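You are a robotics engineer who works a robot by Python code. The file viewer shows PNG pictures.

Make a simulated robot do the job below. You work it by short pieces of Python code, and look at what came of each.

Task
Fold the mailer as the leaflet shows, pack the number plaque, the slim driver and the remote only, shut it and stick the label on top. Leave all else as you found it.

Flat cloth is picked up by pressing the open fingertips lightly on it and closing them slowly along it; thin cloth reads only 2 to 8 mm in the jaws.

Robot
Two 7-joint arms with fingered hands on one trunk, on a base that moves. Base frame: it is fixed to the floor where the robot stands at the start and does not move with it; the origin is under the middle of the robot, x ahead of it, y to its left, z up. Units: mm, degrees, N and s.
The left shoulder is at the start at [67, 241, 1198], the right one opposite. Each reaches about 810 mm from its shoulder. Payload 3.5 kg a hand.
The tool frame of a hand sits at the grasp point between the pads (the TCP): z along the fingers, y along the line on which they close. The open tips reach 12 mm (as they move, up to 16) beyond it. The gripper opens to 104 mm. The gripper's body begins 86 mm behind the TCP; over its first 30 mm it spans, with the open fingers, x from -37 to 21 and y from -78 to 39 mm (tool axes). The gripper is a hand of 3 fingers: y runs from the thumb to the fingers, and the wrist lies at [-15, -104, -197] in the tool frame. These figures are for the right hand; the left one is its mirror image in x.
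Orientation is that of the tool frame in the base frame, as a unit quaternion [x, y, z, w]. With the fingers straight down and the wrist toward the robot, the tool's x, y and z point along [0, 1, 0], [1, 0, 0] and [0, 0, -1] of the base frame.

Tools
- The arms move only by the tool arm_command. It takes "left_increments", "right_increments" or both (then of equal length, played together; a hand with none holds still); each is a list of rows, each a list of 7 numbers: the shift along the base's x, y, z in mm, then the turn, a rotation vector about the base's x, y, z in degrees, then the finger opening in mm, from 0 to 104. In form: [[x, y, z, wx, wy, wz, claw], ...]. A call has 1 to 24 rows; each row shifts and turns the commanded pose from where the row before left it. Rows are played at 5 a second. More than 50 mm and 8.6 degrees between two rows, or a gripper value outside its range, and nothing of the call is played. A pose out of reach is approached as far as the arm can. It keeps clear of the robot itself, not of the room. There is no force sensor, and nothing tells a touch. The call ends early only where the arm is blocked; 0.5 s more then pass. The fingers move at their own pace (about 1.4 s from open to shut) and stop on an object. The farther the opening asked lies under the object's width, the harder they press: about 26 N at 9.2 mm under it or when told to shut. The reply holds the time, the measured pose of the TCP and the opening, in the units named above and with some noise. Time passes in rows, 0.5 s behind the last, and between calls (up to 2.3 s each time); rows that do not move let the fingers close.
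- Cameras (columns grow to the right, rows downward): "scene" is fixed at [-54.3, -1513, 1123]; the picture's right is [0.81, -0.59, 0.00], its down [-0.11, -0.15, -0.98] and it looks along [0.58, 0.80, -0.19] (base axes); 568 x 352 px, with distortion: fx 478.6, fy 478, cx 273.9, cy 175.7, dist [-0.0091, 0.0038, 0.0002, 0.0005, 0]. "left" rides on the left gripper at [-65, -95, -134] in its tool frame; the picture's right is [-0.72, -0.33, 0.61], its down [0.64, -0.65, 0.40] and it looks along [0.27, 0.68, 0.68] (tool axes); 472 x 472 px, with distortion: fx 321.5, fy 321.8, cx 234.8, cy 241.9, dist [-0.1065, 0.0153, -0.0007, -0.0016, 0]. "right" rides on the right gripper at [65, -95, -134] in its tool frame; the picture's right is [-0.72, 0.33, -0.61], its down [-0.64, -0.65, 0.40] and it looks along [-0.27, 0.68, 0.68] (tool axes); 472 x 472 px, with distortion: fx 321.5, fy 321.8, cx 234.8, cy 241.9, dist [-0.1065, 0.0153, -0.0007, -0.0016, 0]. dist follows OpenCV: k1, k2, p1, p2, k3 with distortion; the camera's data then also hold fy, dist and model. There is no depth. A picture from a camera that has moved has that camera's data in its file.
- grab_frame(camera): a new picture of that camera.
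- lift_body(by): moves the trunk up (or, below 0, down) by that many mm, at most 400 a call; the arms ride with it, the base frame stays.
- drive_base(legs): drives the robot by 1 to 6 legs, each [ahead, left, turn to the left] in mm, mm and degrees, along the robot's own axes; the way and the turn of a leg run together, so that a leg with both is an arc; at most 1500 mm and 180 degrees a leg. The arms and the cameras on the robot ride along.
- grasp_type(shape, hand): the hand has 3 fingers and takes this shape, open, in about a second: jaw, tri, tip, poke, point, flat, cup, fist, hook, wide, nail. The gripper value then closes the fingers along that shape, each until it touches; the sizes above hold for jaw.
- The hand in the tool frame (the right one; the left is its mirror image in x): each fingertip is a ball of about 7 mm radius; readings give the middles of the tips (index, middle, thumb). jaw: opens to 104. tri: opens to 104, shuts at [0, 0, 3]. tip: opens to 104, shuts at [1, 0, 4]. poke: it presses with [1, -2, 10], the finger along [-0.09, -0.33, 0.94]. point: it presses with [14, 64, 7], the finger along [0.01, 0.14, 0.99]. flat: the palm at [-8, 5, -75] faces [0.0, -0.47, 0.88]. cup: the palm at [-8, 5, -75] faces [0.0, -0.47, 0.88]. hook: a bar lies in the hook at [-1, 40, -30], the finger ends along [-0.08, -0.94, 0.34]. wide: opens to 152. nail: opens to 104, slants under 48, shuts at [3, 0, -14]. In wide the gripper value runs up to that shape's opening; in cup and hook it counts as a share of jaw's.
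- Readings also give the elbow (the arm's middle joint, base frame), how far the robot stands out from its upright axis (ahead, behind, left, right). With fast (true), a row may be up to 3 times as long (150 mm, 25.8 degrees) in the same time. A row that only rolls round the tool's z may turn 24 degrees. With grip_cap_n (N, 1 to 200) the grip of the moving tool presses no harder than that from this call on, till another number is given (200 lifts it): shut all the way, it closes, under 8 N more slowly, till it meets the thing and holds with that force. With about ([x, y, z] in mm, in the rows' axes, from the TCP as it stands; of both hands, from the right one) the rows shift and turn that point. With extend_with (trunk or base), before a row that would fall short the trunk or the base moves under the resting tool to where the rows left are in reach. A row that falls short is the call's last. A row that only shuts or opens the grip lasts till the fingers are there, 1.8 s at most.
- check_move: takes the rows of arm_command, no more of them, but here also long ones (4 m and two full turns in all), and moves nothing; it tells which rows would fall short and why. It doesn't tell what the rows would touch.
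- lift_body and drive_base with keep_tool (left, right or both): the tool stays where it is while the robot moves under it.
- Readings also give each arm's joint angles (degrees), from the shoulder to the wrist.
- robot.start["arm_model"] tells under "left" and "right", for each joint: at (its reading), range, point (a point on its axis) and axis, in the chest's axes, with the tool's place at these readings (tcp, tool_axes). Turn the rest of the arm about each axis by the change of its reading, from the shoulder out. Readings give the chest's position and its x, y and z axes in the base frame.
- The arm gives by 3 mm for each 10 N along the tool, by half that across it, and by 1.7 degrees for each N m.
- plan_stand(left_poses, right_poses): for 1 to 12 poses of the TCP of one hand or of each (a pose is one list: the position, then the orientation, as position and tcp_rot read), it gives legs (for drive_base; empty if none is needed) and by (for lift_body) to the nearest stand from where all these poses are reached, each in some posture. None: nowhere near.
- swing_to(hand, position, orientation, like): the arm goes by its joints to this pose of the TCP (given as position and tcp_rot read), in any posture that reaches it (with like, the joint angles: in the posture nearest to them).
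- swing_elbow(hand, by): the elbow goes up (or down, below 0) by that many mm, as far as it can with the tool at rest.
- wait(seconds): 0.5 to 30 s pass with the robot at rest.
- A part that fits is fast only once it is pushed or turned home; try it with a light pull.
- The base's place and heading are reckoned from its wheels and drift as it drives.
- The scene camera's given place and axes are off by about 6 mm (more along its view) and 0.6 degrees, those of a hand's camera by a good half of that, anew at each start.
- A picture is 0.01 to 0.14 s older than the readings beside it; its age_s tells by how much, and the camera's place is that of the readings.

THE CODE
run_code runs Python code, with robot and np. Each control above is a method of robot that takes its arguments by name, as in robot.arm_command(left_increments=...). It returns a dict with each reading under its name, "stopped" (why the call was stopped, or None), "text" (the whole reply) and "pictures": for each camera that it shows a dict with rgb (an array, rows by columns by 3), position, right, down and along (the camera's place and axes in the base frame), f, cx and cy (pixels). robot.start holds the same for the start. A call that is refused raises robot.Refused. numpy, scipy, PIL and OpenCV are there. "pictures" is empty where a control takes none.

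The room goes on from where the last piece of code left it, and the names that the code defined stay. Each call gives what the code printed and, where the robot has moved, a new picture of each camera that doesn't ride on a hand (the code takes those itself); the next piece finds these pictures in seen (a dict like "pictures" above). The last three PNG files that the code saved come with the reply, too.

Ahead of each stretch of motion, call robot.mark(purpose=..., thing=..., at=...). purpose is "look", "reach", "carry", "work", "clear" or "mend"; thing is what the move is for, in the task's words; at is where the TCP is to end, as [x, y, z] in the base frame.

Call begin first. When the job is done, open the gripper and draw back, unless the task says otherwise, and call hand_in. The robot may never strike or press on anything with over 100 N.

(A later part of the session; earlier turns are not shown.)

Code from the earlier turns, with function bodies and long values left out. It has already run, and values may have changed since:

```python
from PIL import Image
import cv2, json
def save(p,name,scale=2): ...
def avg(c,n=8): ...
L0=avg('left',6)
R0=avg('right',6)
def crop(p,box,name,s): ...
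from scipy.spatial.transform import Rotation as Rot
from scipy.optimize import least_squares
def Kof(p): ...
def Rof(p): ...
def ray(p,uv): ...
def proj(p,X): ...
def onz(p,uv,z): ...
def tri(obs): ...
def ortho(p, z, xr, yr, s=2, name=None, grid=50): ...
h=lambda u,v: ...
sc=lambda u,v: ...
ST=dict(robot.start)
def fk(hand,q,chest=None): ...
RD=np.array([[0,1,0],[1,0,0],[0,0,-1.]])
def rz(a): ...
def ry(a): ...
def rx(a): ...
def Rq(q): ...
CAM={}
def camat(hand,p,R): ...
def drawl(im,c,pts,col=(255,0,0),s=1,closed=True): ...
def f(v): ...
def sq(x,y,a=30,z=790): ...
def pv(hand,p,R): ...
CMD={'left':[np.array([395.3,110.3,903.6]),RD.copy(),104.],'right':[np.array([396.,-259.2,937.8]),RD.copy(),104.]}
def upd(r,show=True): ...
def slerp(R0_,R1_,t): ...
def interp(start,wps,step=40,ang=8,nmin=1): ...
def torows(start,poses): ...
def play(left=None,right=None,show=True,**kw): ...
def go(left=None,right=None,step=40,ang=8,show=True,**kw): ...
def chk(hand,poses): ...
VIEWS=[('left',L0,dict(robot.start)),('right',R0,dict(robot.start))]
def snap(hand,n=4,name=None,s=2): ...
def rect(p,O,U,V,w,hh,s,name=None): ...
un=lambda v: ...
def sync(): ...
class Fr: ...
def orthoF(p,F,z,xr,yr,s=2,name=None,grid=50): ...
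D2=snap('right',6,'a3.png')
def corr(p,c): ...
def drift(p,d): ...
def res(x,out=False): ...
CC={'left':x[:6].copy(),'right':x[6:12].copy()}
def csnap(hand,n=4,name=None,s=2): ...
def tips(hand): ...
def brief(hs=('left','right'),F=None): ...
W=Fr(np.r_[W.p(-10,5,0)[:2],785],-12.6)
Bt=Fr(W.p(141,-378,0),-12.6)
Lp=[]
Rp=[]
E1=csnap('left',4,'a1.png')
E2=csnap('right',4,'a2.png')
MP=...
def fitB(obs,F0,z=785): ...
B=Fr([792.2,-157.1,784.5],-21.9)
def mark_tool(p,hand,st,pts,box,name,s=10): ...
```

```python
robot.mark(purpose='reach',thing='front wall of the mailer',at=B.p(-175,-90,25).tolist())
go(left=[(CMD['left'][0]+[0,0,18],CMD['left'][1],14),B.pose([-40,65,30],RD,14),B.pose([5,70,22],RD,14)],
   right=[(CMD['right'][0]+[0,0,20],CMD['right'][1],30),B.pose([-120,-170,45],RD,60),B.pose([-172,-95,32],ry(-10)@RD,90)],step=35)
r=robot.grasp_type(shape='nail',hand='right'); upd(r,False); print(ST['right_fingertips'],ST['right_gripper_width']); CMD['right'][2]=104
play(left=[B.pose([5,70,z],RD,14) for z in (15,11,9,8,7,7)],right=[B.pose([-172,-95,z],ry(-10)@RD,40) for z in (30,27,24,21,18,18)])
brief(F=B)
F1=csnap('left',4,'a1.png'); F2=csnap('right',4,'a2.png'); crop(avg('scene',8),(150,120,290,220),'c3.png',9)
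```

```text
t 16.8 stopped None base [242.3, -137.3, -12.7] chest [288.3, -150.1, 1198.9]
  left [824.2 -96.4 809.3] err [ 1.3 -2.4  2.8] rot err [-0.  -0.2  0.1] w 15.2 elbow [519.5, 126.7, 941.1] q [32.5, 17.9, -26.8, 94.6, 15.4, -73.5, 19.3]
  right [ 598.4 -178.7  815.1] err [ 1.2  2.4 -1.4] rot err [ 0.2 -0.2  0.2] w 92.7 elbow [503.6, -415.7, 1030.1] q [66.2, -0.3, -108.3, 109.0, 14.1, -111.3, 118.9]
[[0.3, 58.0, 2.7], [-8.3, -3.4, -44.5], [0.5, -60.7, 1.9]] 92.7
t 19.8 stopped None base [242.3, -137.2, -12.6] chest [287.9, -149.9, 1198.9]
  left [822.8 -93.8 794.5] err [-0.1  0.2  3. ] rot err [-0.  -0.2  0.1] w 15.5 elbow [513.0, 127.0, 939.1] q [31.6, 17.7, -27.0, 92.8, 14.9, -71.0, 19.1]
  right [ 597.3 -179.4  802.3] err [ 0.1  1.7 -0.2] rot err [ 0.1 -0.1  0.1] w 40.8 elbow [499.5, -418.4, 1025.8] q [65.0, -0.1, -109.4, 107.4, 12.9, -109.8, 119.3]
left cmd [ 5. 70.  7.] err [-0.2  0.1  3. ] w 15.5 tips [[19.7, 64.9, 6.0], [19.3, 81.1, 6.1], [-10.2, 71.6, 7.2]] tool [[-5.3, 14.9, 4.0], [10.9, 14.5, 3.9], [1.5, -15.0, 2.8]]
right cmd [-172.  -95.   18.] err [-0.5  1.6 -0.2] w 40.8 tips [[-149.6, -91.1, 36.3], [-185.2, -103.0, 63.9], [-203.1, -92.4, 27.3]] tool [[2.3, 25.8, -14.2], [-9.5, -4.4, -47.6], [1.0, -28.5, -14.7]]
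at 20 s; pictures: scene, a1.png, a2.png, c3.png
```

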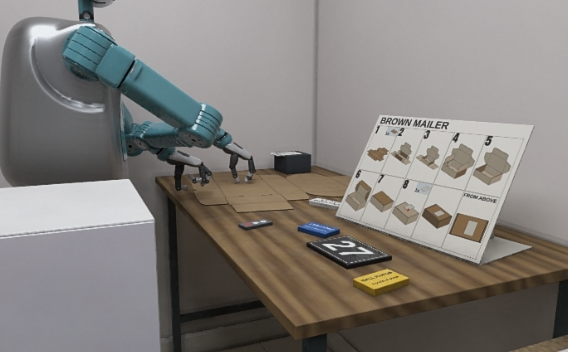

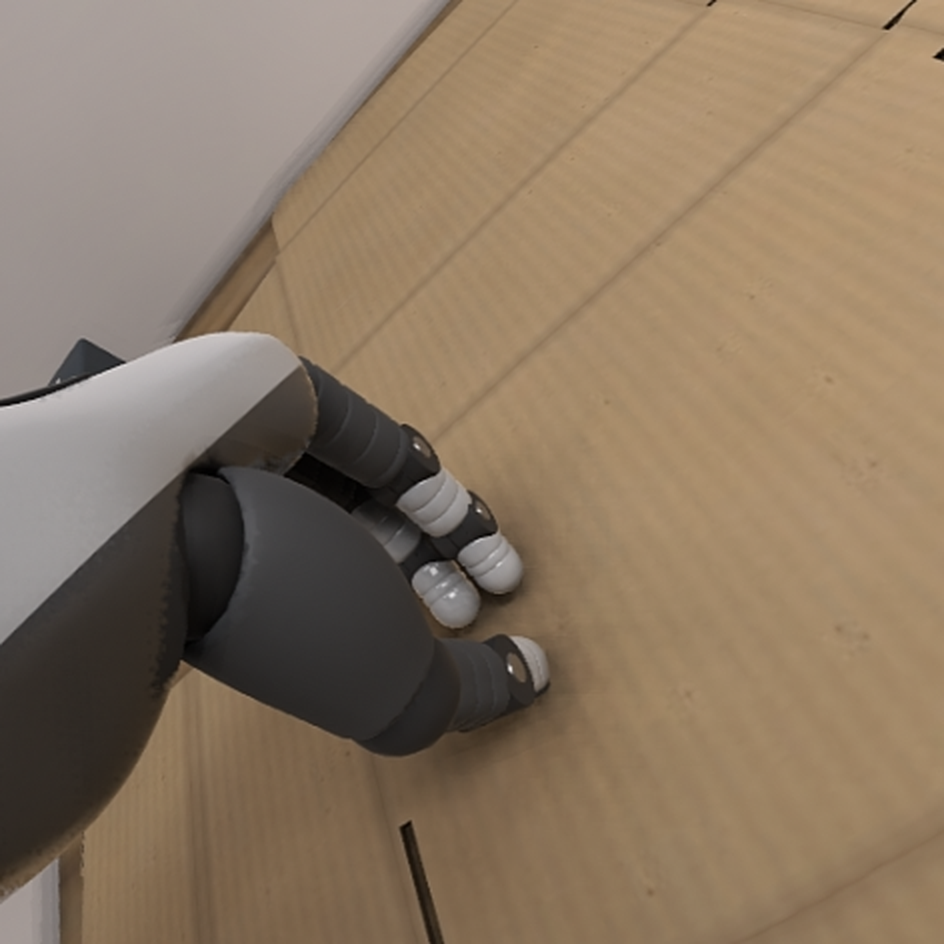

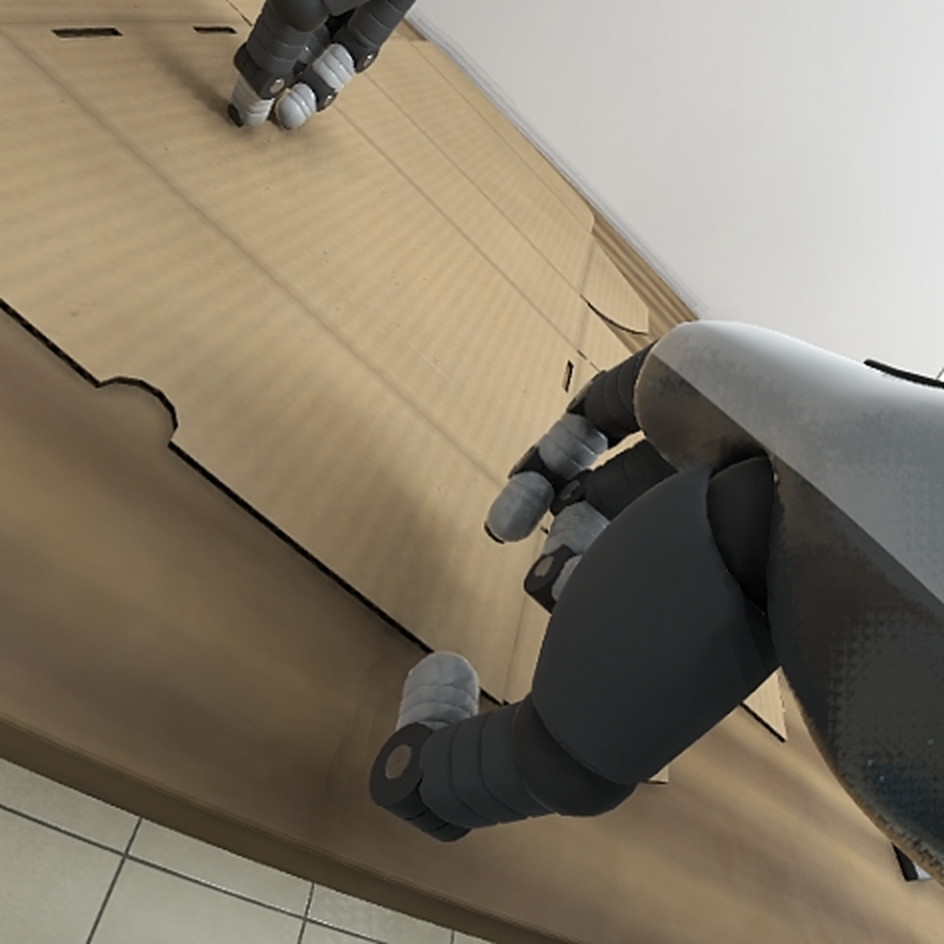

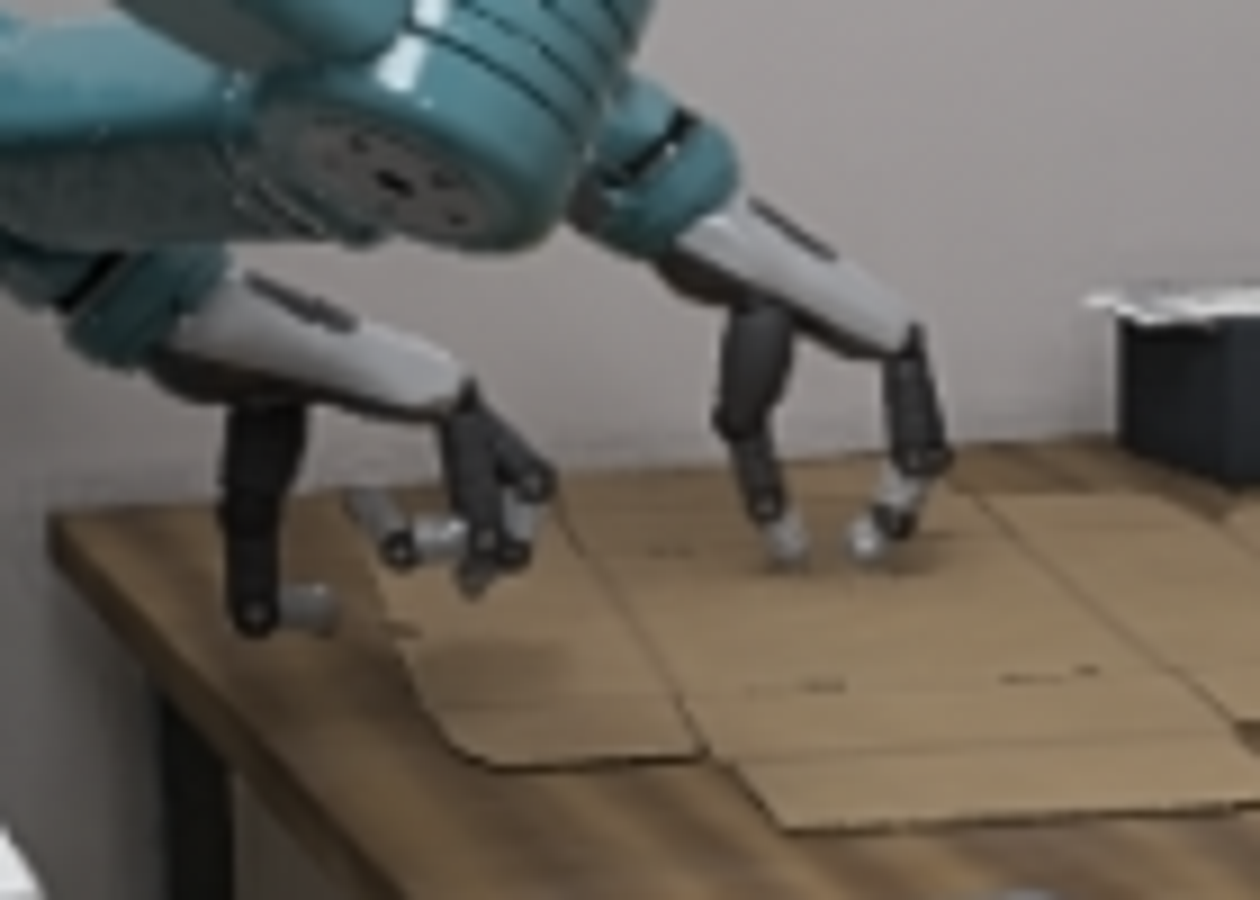

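```python
play(right=[B.pose([-166,-95,z],ry(-8)@RD,58) for z in (17,16,16)],show=False)
brief(['right'],F=B)
F3=csnap('right',4,'a2.png'); crop(avg('scene',8),(160,150,230,210),'c3.png',14)
mark_tool(F3,'right',ST,ST['right_fingertips'],(150,300,280,440),'c1.png',7)
```

```text
right cmd [-166.  -95.   16.] err [1.  0.6 0.4] w 57.6 tips [[-131.0, -93.5, 28.4], [-175.8, -103.2, 62.0], [-202.9, -94.1, 19.1]] tool [[0.8, 35.4, -7.0], [-8.7, -4.1, -46.7], [0.3, -37.1, -8.1]]
at 21 s; pictures: scene, a2.png, c3.png, c1.png
```

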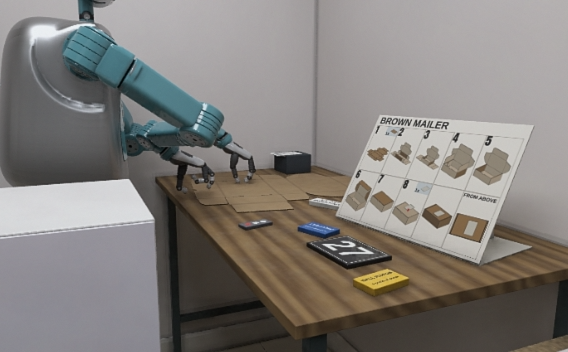

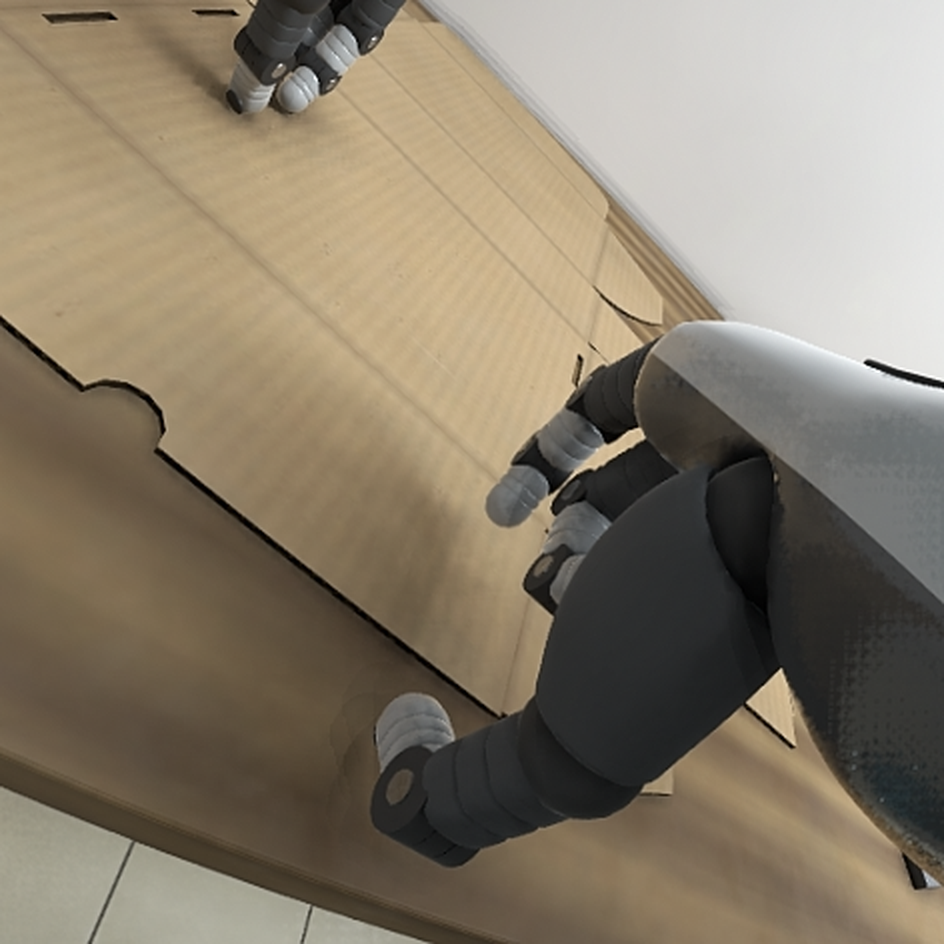

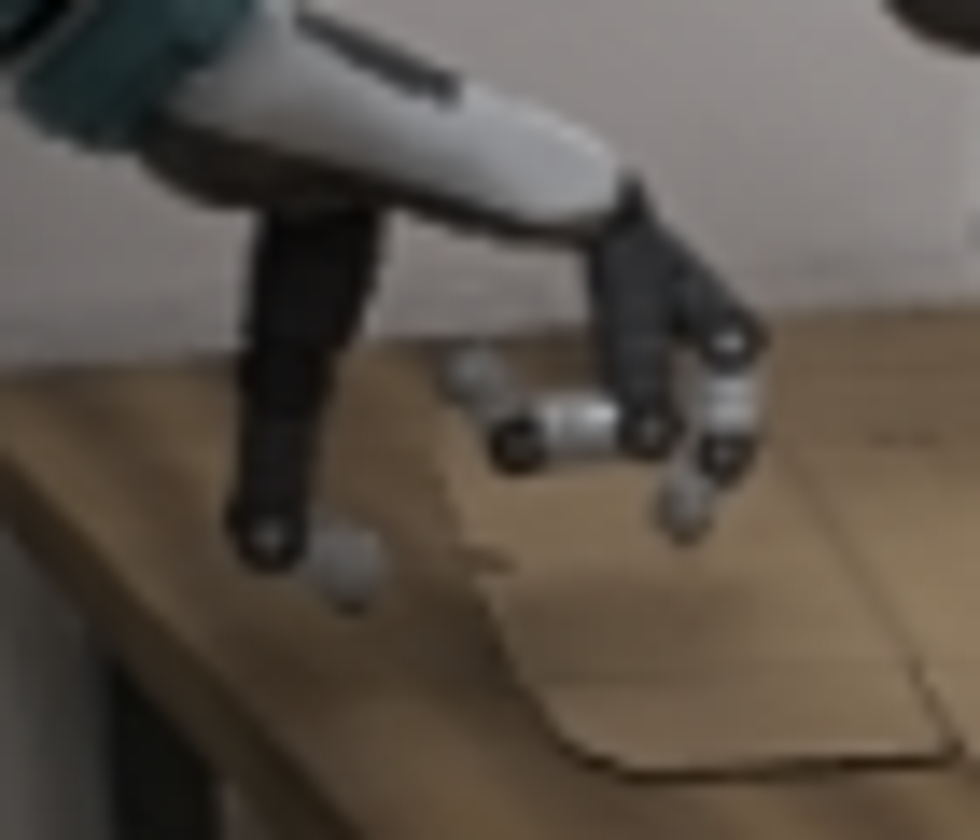

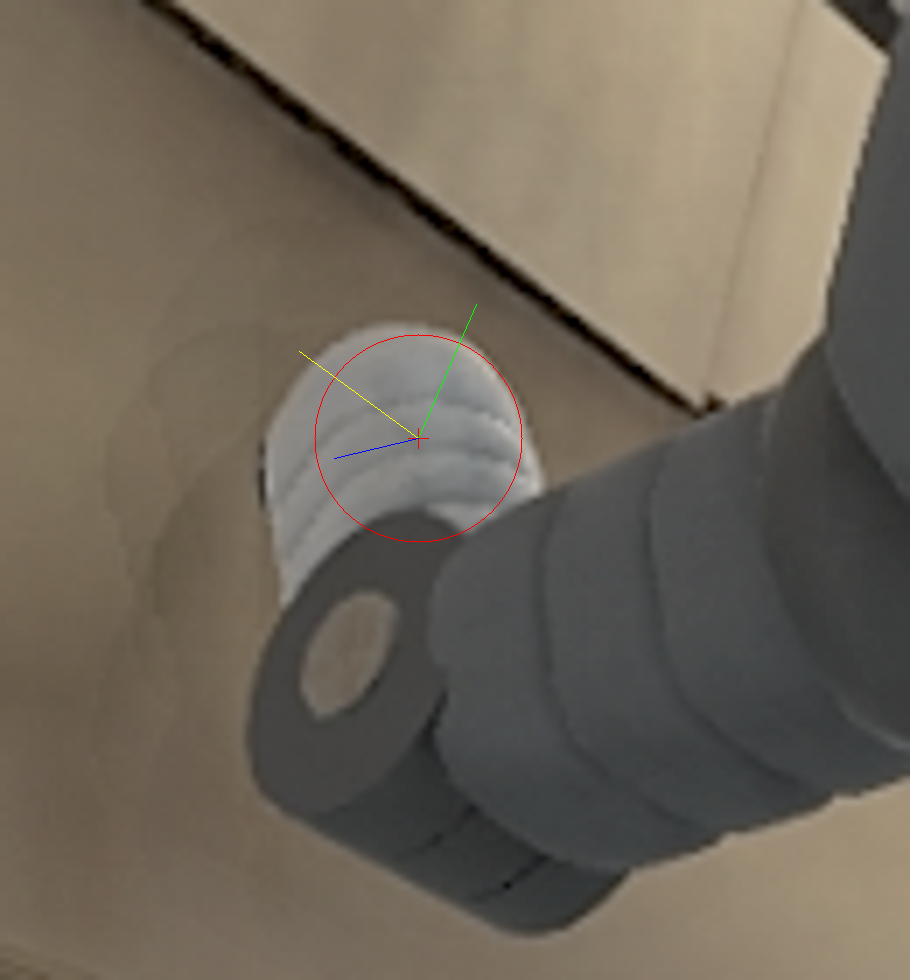

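```python
Rf=ry(-7)@RD
for x,z in ((-156,7),(-155,4),(-155,2)):
    play(right=[B.pose([x,-95,z],Rf,58)],show=False); brief(['right'],F=B)
F3=csnap('right',4); mark_tool(F3,'right',ST,ST['right_fingertips'],(150,300,280,440),'c1.png',7); crop(avg('scene',8),(160,150,230,210),'c3.png',14)
```

```text
right cmd [-156.  -95.    7.] err [2.5 0.5 0.6] w 57.6 tips [[-119.3, -93.6, 18.9], [-163.4, -102.9, 53.5], [-191.4, -94.2, 11.1]] tool [[0.8, 35.4, -7.0], [-8.7, -4.1, -46.7], [0.3, -37.1, -8.1]]
right cmd [-155.  -95.    4.] err [ 1.5  1.  -0.7] w 57.6 tips [[-119.2, -93.3, 14.6], [-163.4, -102.6, 49.1], [-191.3, -93.7, 6.7]] tool [[0.8, 35.4, -7.0], [-8.7, -4.1, -46.7], [0.3, -37.1, -8.1]]
right cmd [-155.  -95.    2.] err [-0.4  0.2  0.4] w 57.6 tips [[-121.2, -94.1, 13.7], [-165.3, -103.4, 48.2], [-193.3, -94.5, 5.8]] tool [[0.8, 35.4, -7.0], [-8.7, -4.1, -46.7], [0.3, -37.1, -8.1]]
at 23 s; pictures: scene, c1.png, c3.png
```

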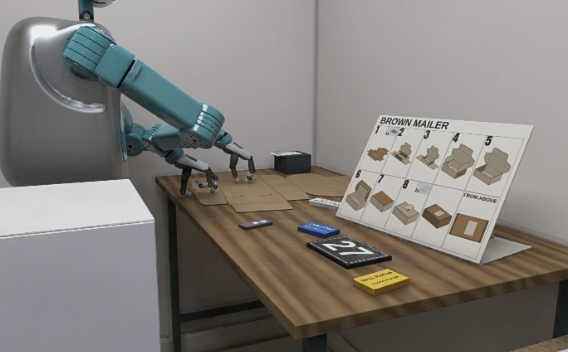

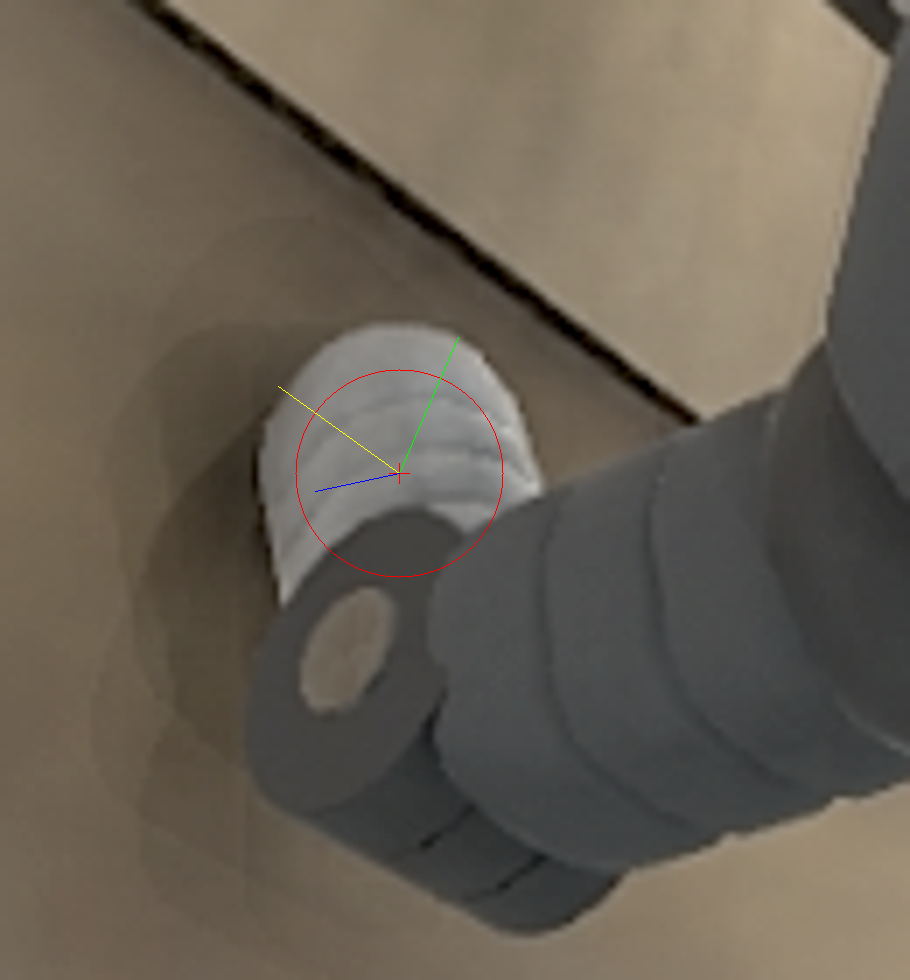

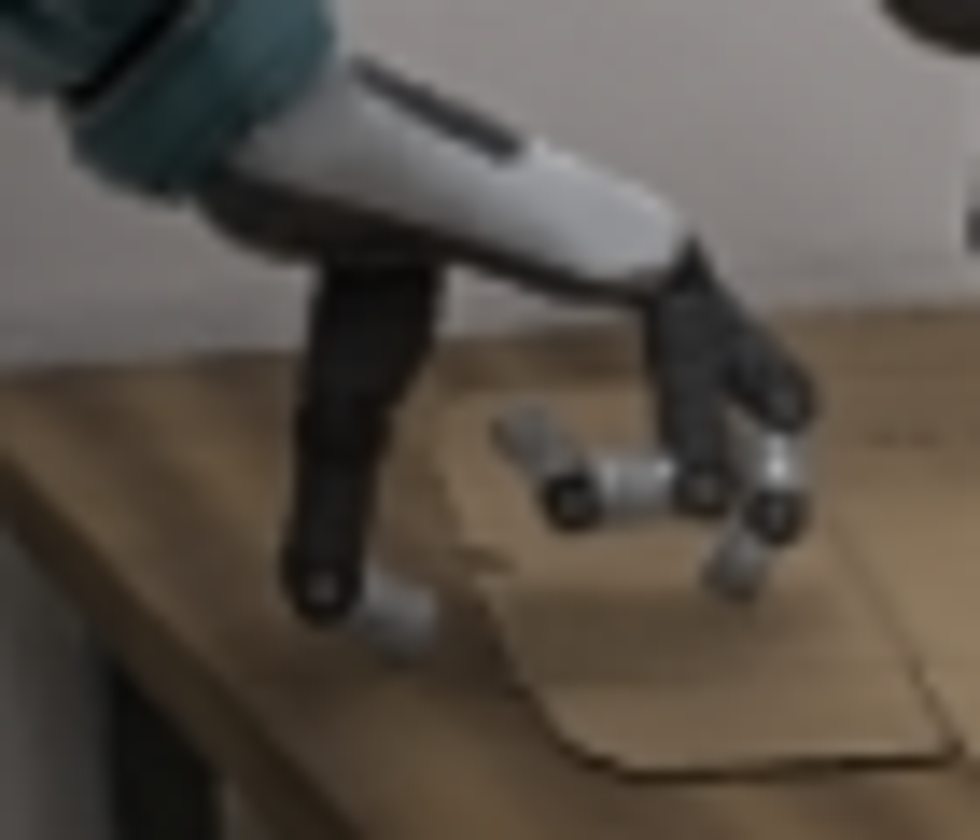

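```python
ps=[robot.grab_frame(camera='right') for i in range(8)]
print(ps[0]['text']); print([p['taken'] for p in ps][:3])
print(np.array([p['pictures']['right']['position'] for p in ps]))
with np.printoptions(precision=4): print(np.array([p['pictures']['right']['along'] for p in ps]))
print(CMD['right'][0]+CMD['right'][1]@CAM['right'][0])
```

```text
taken
['', '', '']
[[535.3 -85.9 906.9]
 [535.3 -85.9 906.9]
 [535.3 -85.9 906.9]
 [535.3 -85.9 906.9]
 [535.3 -85.9 906.9]
 [535.3 -85.9 906.9]
 [535.3 -85.9 906.9]
 [535.3 -85.9 906.9]]
[[ 0.6082 -0.5341 -0.5873]
 [ 0.6082 -0.5341 -0.5873]
 [ 0.6082 -0.5341 -0.5873]
 [ 0.6082 -0.5341 -0.5873]
 [ 0.6082 -0.5341 -0.5873]
 [ 0.6082 -0.5341 -0.5873]
 [ 0.6082 -0.5341 -0.5873]
 [ 0.6082 -0.5341 -0.5873]]
[534.6 -85.9 907.9]
at 23 s; pictures: none, as the robot has not moved
```

```python
def avg(c,n=4):
    ps=[robot.grab_frame(camera=c)['pictures'][c] for i in range(n)]
    p=dict(ps[-1]); p['rgb']=np.clip(np.mean([q['rgb'].astype(float) for q in ps],0)+.5,0,255).astype(np.uint8); return p
def camerr(p,hand):
    # tcp error seen through the picture's own pose
    R=Rof(p).T@CAM[hand][1]; return p['position']-R@CAM[hand][0]-CMD[hand][0]
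Rf=ry(-8)@RD
for x,z in ((-152,0),(-149,-2)):
    play(right=[B.pose([x,-95,z],Rf,58)],show=False); brief(['right'],F=B); p=avg('right',1); print(camerr(p,'right')@B.R,Rot.from_matrix(Rq(ST['right_tcp_rot'])@CMD['right'][1].T).as_rotvec(degrees=True))
F3=csnap('right',4); mark_tool(F3,'right',ST,ST['right_fingertips'],(150,300,280,440),'c1.png',7); crop(avg('scene',8),(160,150,230,210),'c3.png',14)
```

```text
right cmd [-152.  -95.    0.] err [-1.5  1.2  1.7] w 57.6 tips [[-119.4, -93.0, 13.5], [-163.9, -102.7, 47.4], [-191.3, -93.5, 4.6]] tool [[0.8, 35.4, -7.0], [-8.7, -4.1, -46.7], [0.3, -37.1, -8.1]]
[-0.6  1.8  1.5] [0.2 0.  0. ]
right cmd [-149.  -95.   -2.] err [-2.8  1.8  3.4] w 57.6 tips [[-117.6, -92.4, 12.9], [-161.9, -102.1, 47.1], [-189.6, -93.1, 4.6]] tool [[0.8, 35.4, -7.0], [-8.7, -4.1, -46.7], [0.3, -37.1, -8.1]]
[-1.9  2.3  3.1] [0.4 0.4 0.2]
at 24 s; pictures: scene, c1.png, c3.png
```

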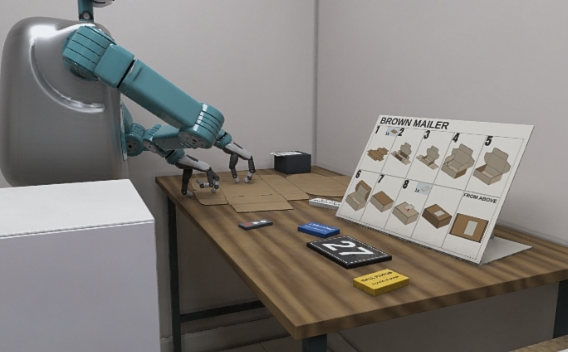

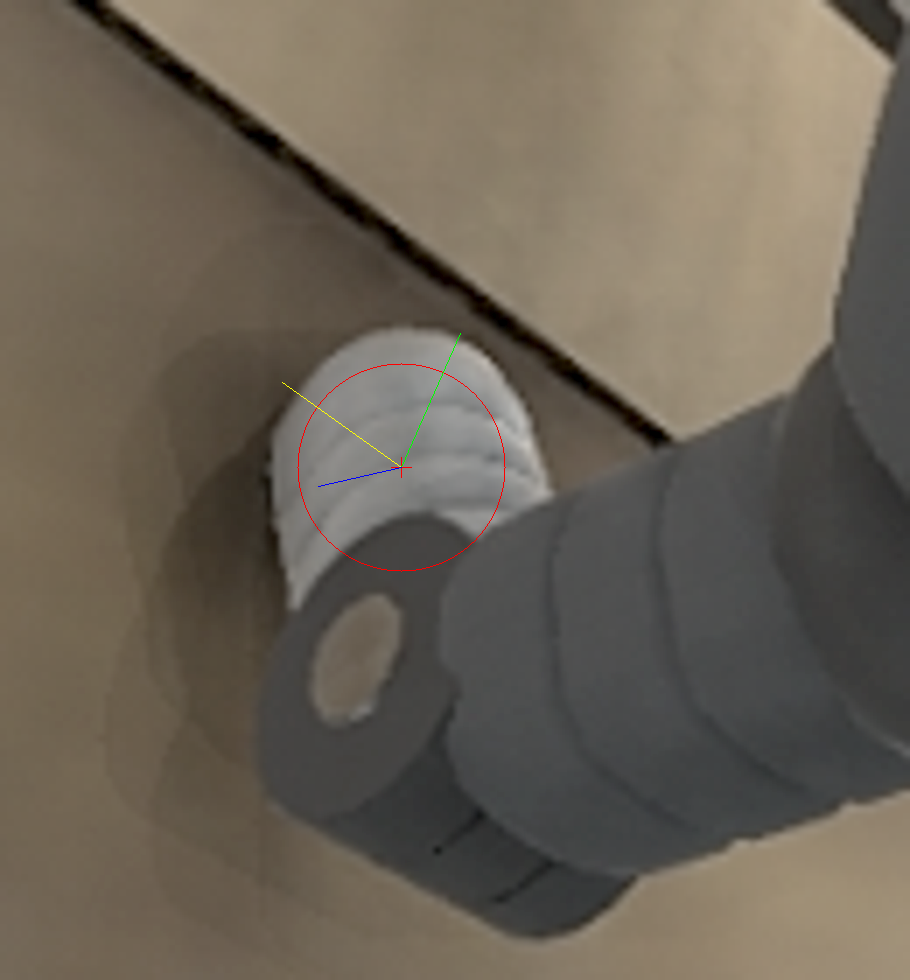

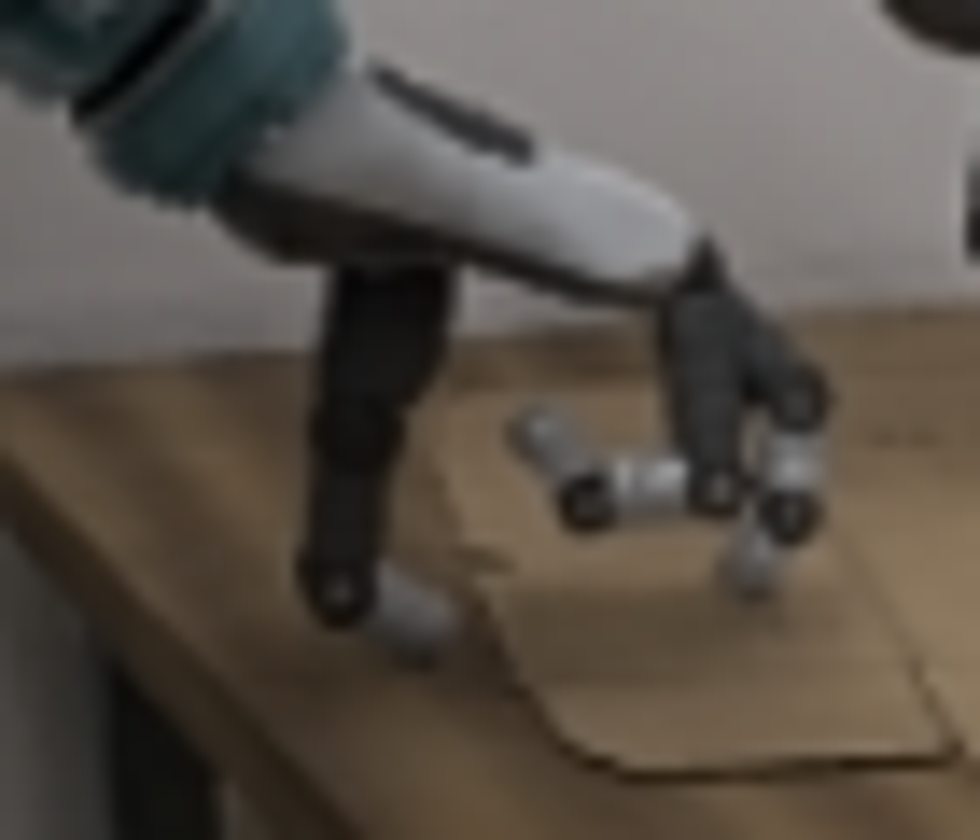

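```python
robot.mark(purpose='work',thing='front wall of the mailer',at=B.p(-130,-95,15).tolist())
play(left=[B.pose([5,70,5],RD,14)],right=[B.pose([x,-95,0.3],Rf,58) for x in (-146,-143,-140,-137.5,-136)],show=False); brief(F=B)
F3=csnap('right',4); mark_tool(F3,'right',ST,ST['right_fingertips'],(150,300,280,440),'c1.png',7)
play(right=[B.pose([x,-95,z],Rf,58) for x,z in ((-135.5,3),(-135,7),(-134.3,12))],show=False); brief(F=B)
F4=csnap('right',4,'a2.png'); crop(avg('scene',8),(160,150,230,210),'c3.png',14)
```

```text
left cmd [ 5. 70.  5.] err [-0.  -0.3  6. ] w 15.6 tips [[18.7, 63.9, 7.1], [19.3, 80.7, 7.1], [-11.5, 69.8, 8.0]] tool [[-5.9, 13.7, 4.0], [10.9, 14.4, 4.0], [0.2, -16.5, 2.9]]
right cmd [-136.   -95.     0.3] err [-1.   1.8  2.2] w 58.0 tips [[-102.9, -92.4, 14.1], [-147.3, -102.1, 48.2], [-175.2, -92.5, 4.9]] tool [[0.8, 35.4, -7.0], [-8.7, -4.1, -46.7], [0.9, -37.5, -7.4]]
left cmd [ 5. 70.  5.] err [-0.7 -0.3  5.1] w 14.5 tips [[18.0, 63.9, 6.1], [18.7, 80.7, 6.1], [-9.7, 69.1, 7.8]] tool [[-5.9, 13.7, 4.0], [10.9, 14.4, 4.0], [-0.6, -14.0, 2.3]]
right cmd [-134.3  -95.    12. ] err [-0.3 -1.7  0.4] w 58.0 tips [[-100.5, -95.8, 24.2], [-145.0, -105.4, 58.1], [-172.6, -96.7, 14.5]] tool [[0.8, 35.4, -7.0], [-8.7, -4.1, -46.7], [0.0, -37.4, -7.3]]
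at 27 s; pictures: scene, c1.png, a2.png, c3.png
```

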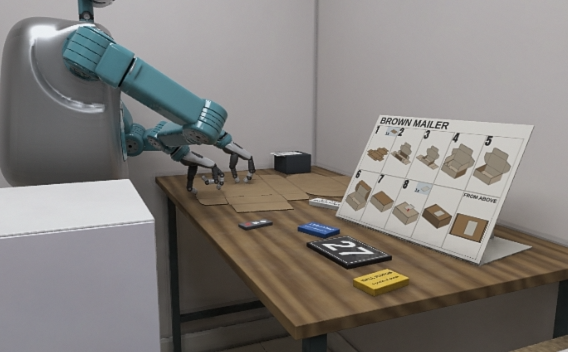

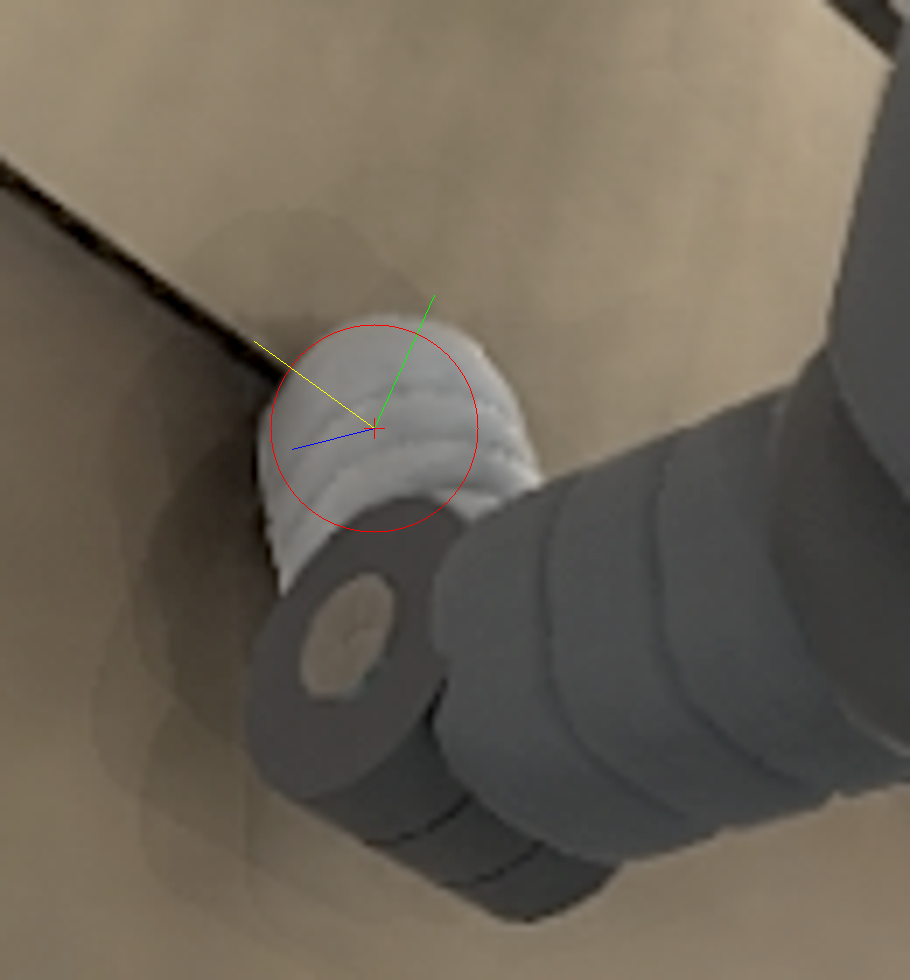

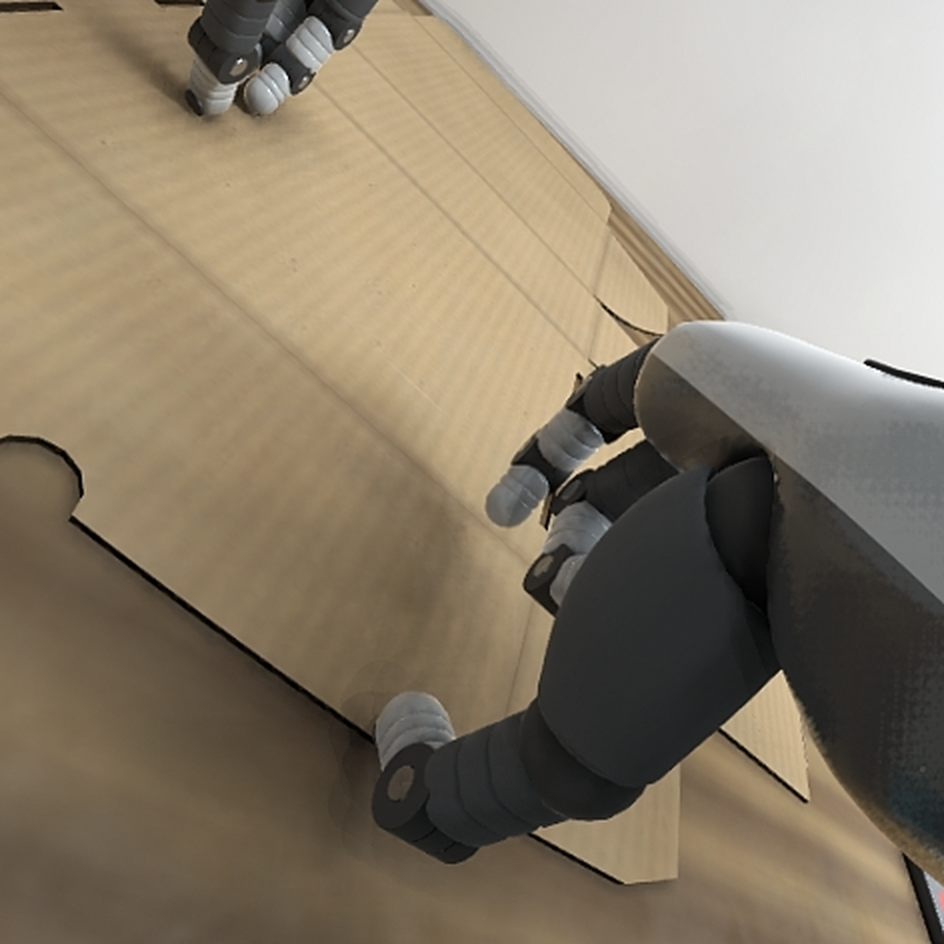

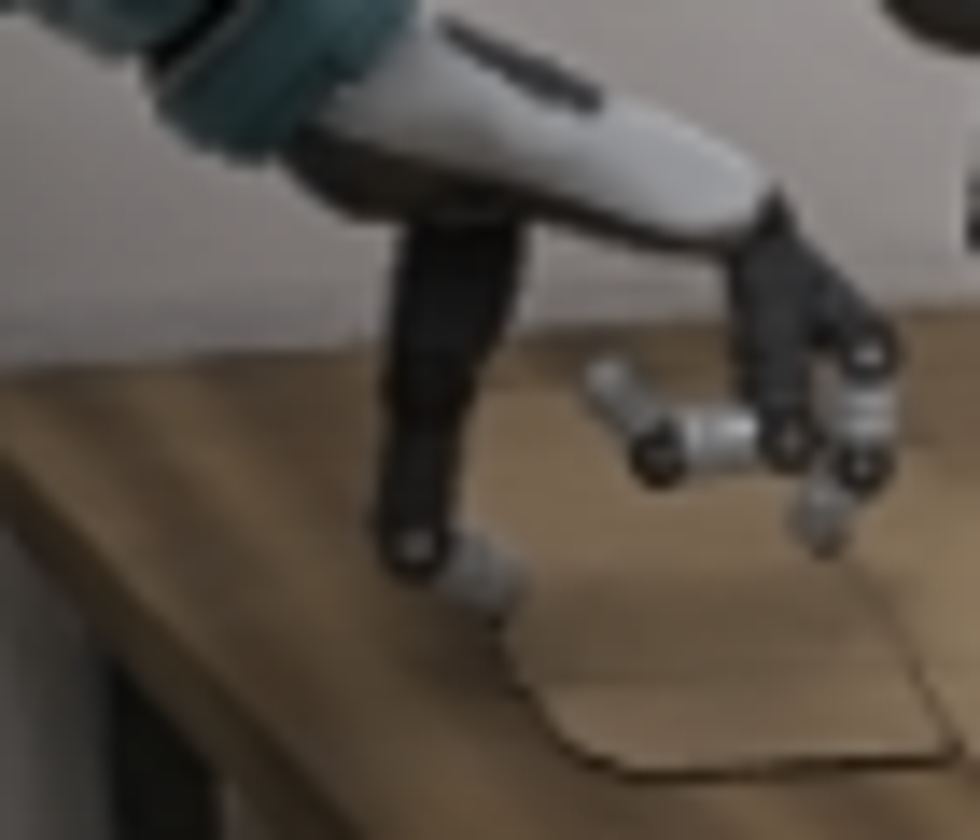

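```python
B=Fr([792.2,-157.1,782.5],-21.9)
def HR(axis,pt,deg):
    R=Rot.from_rotvec(np.array(axis,float)*np.radians(deg)).as_matrix(); T=np.eye(4); T[:3,:3]=R; T[:3,3]=np.array(pt)-R@np.array(pt); return T
ANG0=dict(f=0,b=0,lid=0,tuck=0,efL=0,efR=0,ebL=0,ebR=0,oL=0,oR=0,s1L=0,s1R=0,s2L=0,s2R=0,wL=0,wR=0)
DIM=dict(hx=88.5,hy=134.5,ey=131.5,fx=174,lidx=176,tx=343,tend=423,ly=124,wy=202,oy=222.6,sy=230,iy=314,zc=-1.25)
def model(a):
    a={**ANG0,**a}; d=DIM; hx,hy,ey,zc=d['hx'],d['hy'],d['ey'],d['zc']; I=np.eye(4); M={}
    M['base']=(I,[(-hx,-hy),(hx,-hy),(hx,hy),(-hx,hy)])
    Tf=HR([0,1,0],[-hx,0,zc],a['f']); Tb=HR([0,-1,0],[hx,0,zc],a['b']); Tl=Tb@HR([0,-1,0],[d['lidx'],0,zc],a['lid']); Tt=Tl@HR([0,-1,0],[d['tx'],0,zc],a['tuck'])
    fx=d['fx']
    M['f']=(Tf,[(-hx,-ey),(-fx,-ey),(-fx,-11.5),(-fx+8,-8),(-fx+11,0),(-fx+8,8),(-fx,11.5),(-fx,ey),(-hx,ey)])
    M['b']=(Tb,[(hx,-ey),(d['lidx'],-ey),(d['lidx'],ey),(hx,ey)])
    ly=d['ly']; M['lid']=(Tl,[(d['lidx'],-ly),(d['tx'],-ly),(d['tx'],ly),(d['lidx'],ly)])
    te=d['tend']; M['tuck']=(Tt,[(d['tx'],-119),(te-22,-119),(te-6,-113),(te,-97),(te,97),(te-6,113),(te-22,119),(d['tx'],119)])
    for n,s in (('L',1),('R',-1)):
        m=lambda P:[(x,y*s) for x,y in P]; ax=[s,0,0]
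        M['ef'+n]=(Tf@HR(ax,[0,s*ey,zc],a['ef'+n]),m([(-91,ey),(-91,210),(-93,212),(-156,212),(-168,188),(-172,ey)]))
        M['eb'+n]=(Tb@HR(ax,[0,s*ey,zc],a['eb'+n]),m([(91,ey),(91,210),(93,212),(156,212),(168,188),(172,ey)]))
        To=HR(ax,[0,s*hy,zc],a['o'+n]); T1=To@HR(ax,[0,s*d['oy'],zc],a['s1'+n]); T2=T1@HR(ax,[0,s*d['sy'],zc],a['s2'+n]); iy=d['iy']
        M['o'+n]=(To,m([(-88,hy),(-88,d['oy']),(88,d['oy']),(88,hy)]))
        M['s'+n]=(T1,m([(-83,d['oy']),(-83,d['sy']),(83,d['sy']),(83,d['oy'])]))
        M['i'+n]=(T2,m([(-83,d['sy']),(-80,iy),(-61,iy),(-60,iy+3.5),(-32,iy+3.5),(-31,iy),(31,iy),(32,iy+3.5),(60,iy+3.5),(61,iy),(80,iy),(83,d['sy'])]))
        M['w'+n]=(Tl@HR(ax,[0,s*ly,zc],a['w'+n]),m([(178,ly),(181,141),(192,160),(215,183),(248,d['wy']),(307,d['wy']),(336,ly)]))
        for k,x in (('sf',-46),('sb',46)): M[k+n]=(I,m([(x-17.5,125.3),(x+17.5,125.3),(x+17.5,129.5),(x-17.5,129.5)]))
    return M
def mpt(a,panel,x,y,z=0): return (model(a)[panel][0]@np.array([x,y,z,1.]))[:3]
def overlay(p,F,a,name=None,s=2,box=None,gam=1):
    im=np.array(Image.fromarray(p['rgb']).resize((int(p['rgb'].shape[1]*s),int(p['rgb'].shape[0]*s)),Image.BICUBIC))
    if gam!=1: im=(255*(im/255.)**gam).astype(np.uint8)
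    for k,(T,P) in model(a).items():
        P=np.c_[P,np.zeros(len(P)),np.ones(len(P))]@T.T
        drawl(im,p,F.p(P[:,:3]),{'e':(0,255,0),'i':(0,255,255),'w':(255,0,255)}.get(k[0],(255,0,0)),s)
    if box: im=im[int(box[1]*s):int(box[3]*s),int(box[0]*s):int(box[2]*s)]
    if name: Image.fromarray(im).save(name)
    return im
overlay(F4,B,{},'a1.png'); overlay(F3,B,{},'a2.png')
print(B.inv(onz(F3,[[150,300+160/7],[150+280/7,300+378/7]],782.5)), B.inv(onz(F4,[h(76,516),h(372,735),h(622,881)],782.5)))
```

```text
[[-171.2  -64.8    0. ]
 [-172.   -88.5    0. ]] [[-169.6  -10.     0. ]
 [-169.7  -92.8    0. ]
 [-163.8 -186.5    0. ]]
at 27 s; pictures: a1.png, a2.png
```

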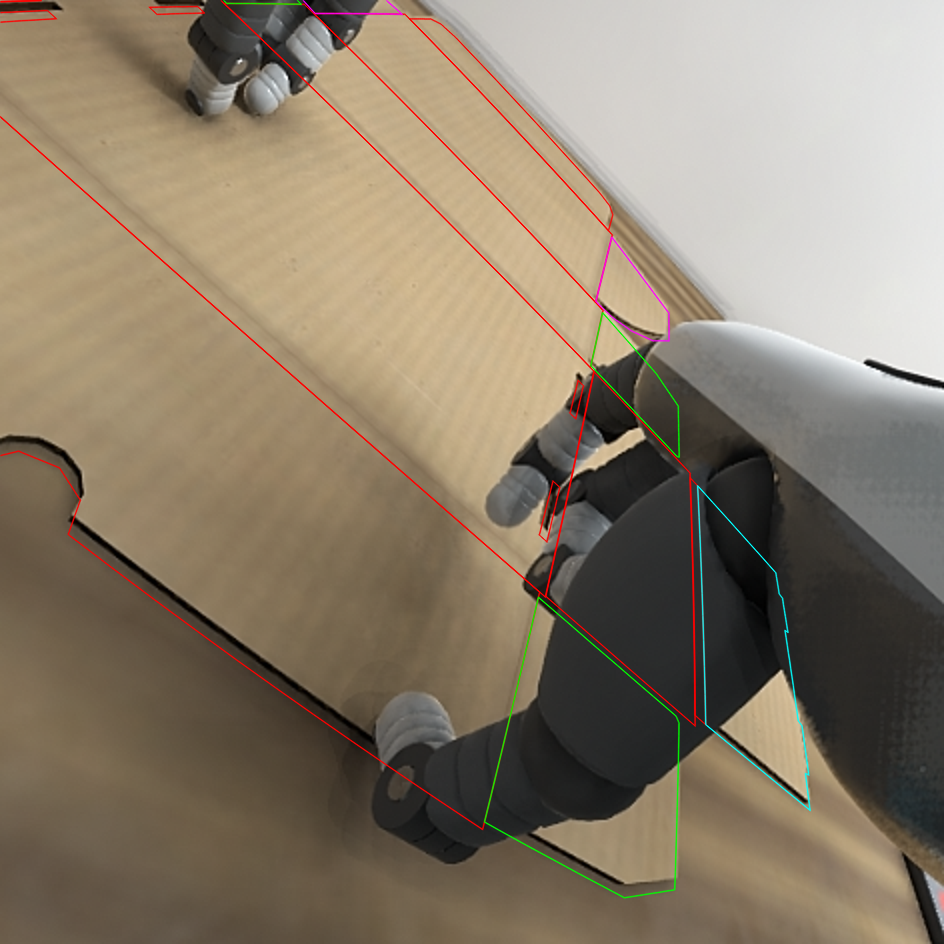

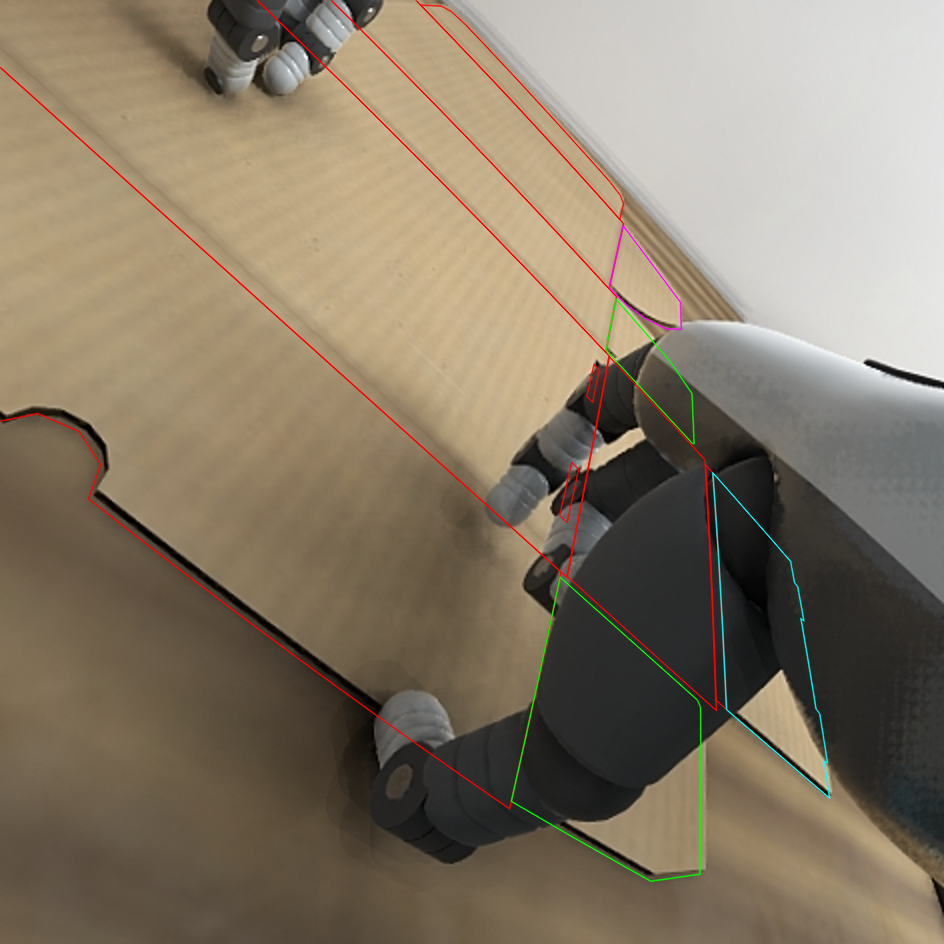

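```python
robot.mark(purpose='mend',thing='front wall of the mailer',at=B.p(-128,-95,2).tolist())
play(right=[B.pose([x,-95,z],Rf,58) for x,z in ((-140,7),(-141,2.5),(-138,2.3),(-135,2.3),(-132,2.3),(-129,2.3))],show=False); brief(F=B)
F5=csnap('right',4); overlay(F5,B,{},'a1.png',2); mark_tool(F5,'right',ST,ST['right_fingertips'],(150,300,280,440),'c1.png',7); crop(avg('scene',8),(160,150,230,210),'c3.png',14)
print(B.inv(onz(F5,[[150,300+160/7]],782.5)))
```

```text
left cmd [ 5. 70.  7.] err [-0.2 -0.5  5.2] w 15.2 tips [[18.6, 63.7, 8.2], [19.2, 80.5, 8.3], [-8.3, 68.7, 9.6]] tool [[-5.9, 13.7, 4.0], [10.9, 14.4, 4.0], [-0.8, -13.1, 2.5]]
right cmd [-129.   -95.     2.3] err [-2.5  0.6  2.7] w 57.6 tips [[-97.3, -93.6, 16.6], [-141.6, -103.2, 50.8], [-170.3, -95.4, 6.4]] tool [[0.8, 35.4, -7.0], [-8.7, -4.1, -46.7], [-0.8, -38.3, -6.5]]
[[-163.   -64.6    0. ]]
at 29 s; pictures: scene, a1.png, c1.png, c3.png
```

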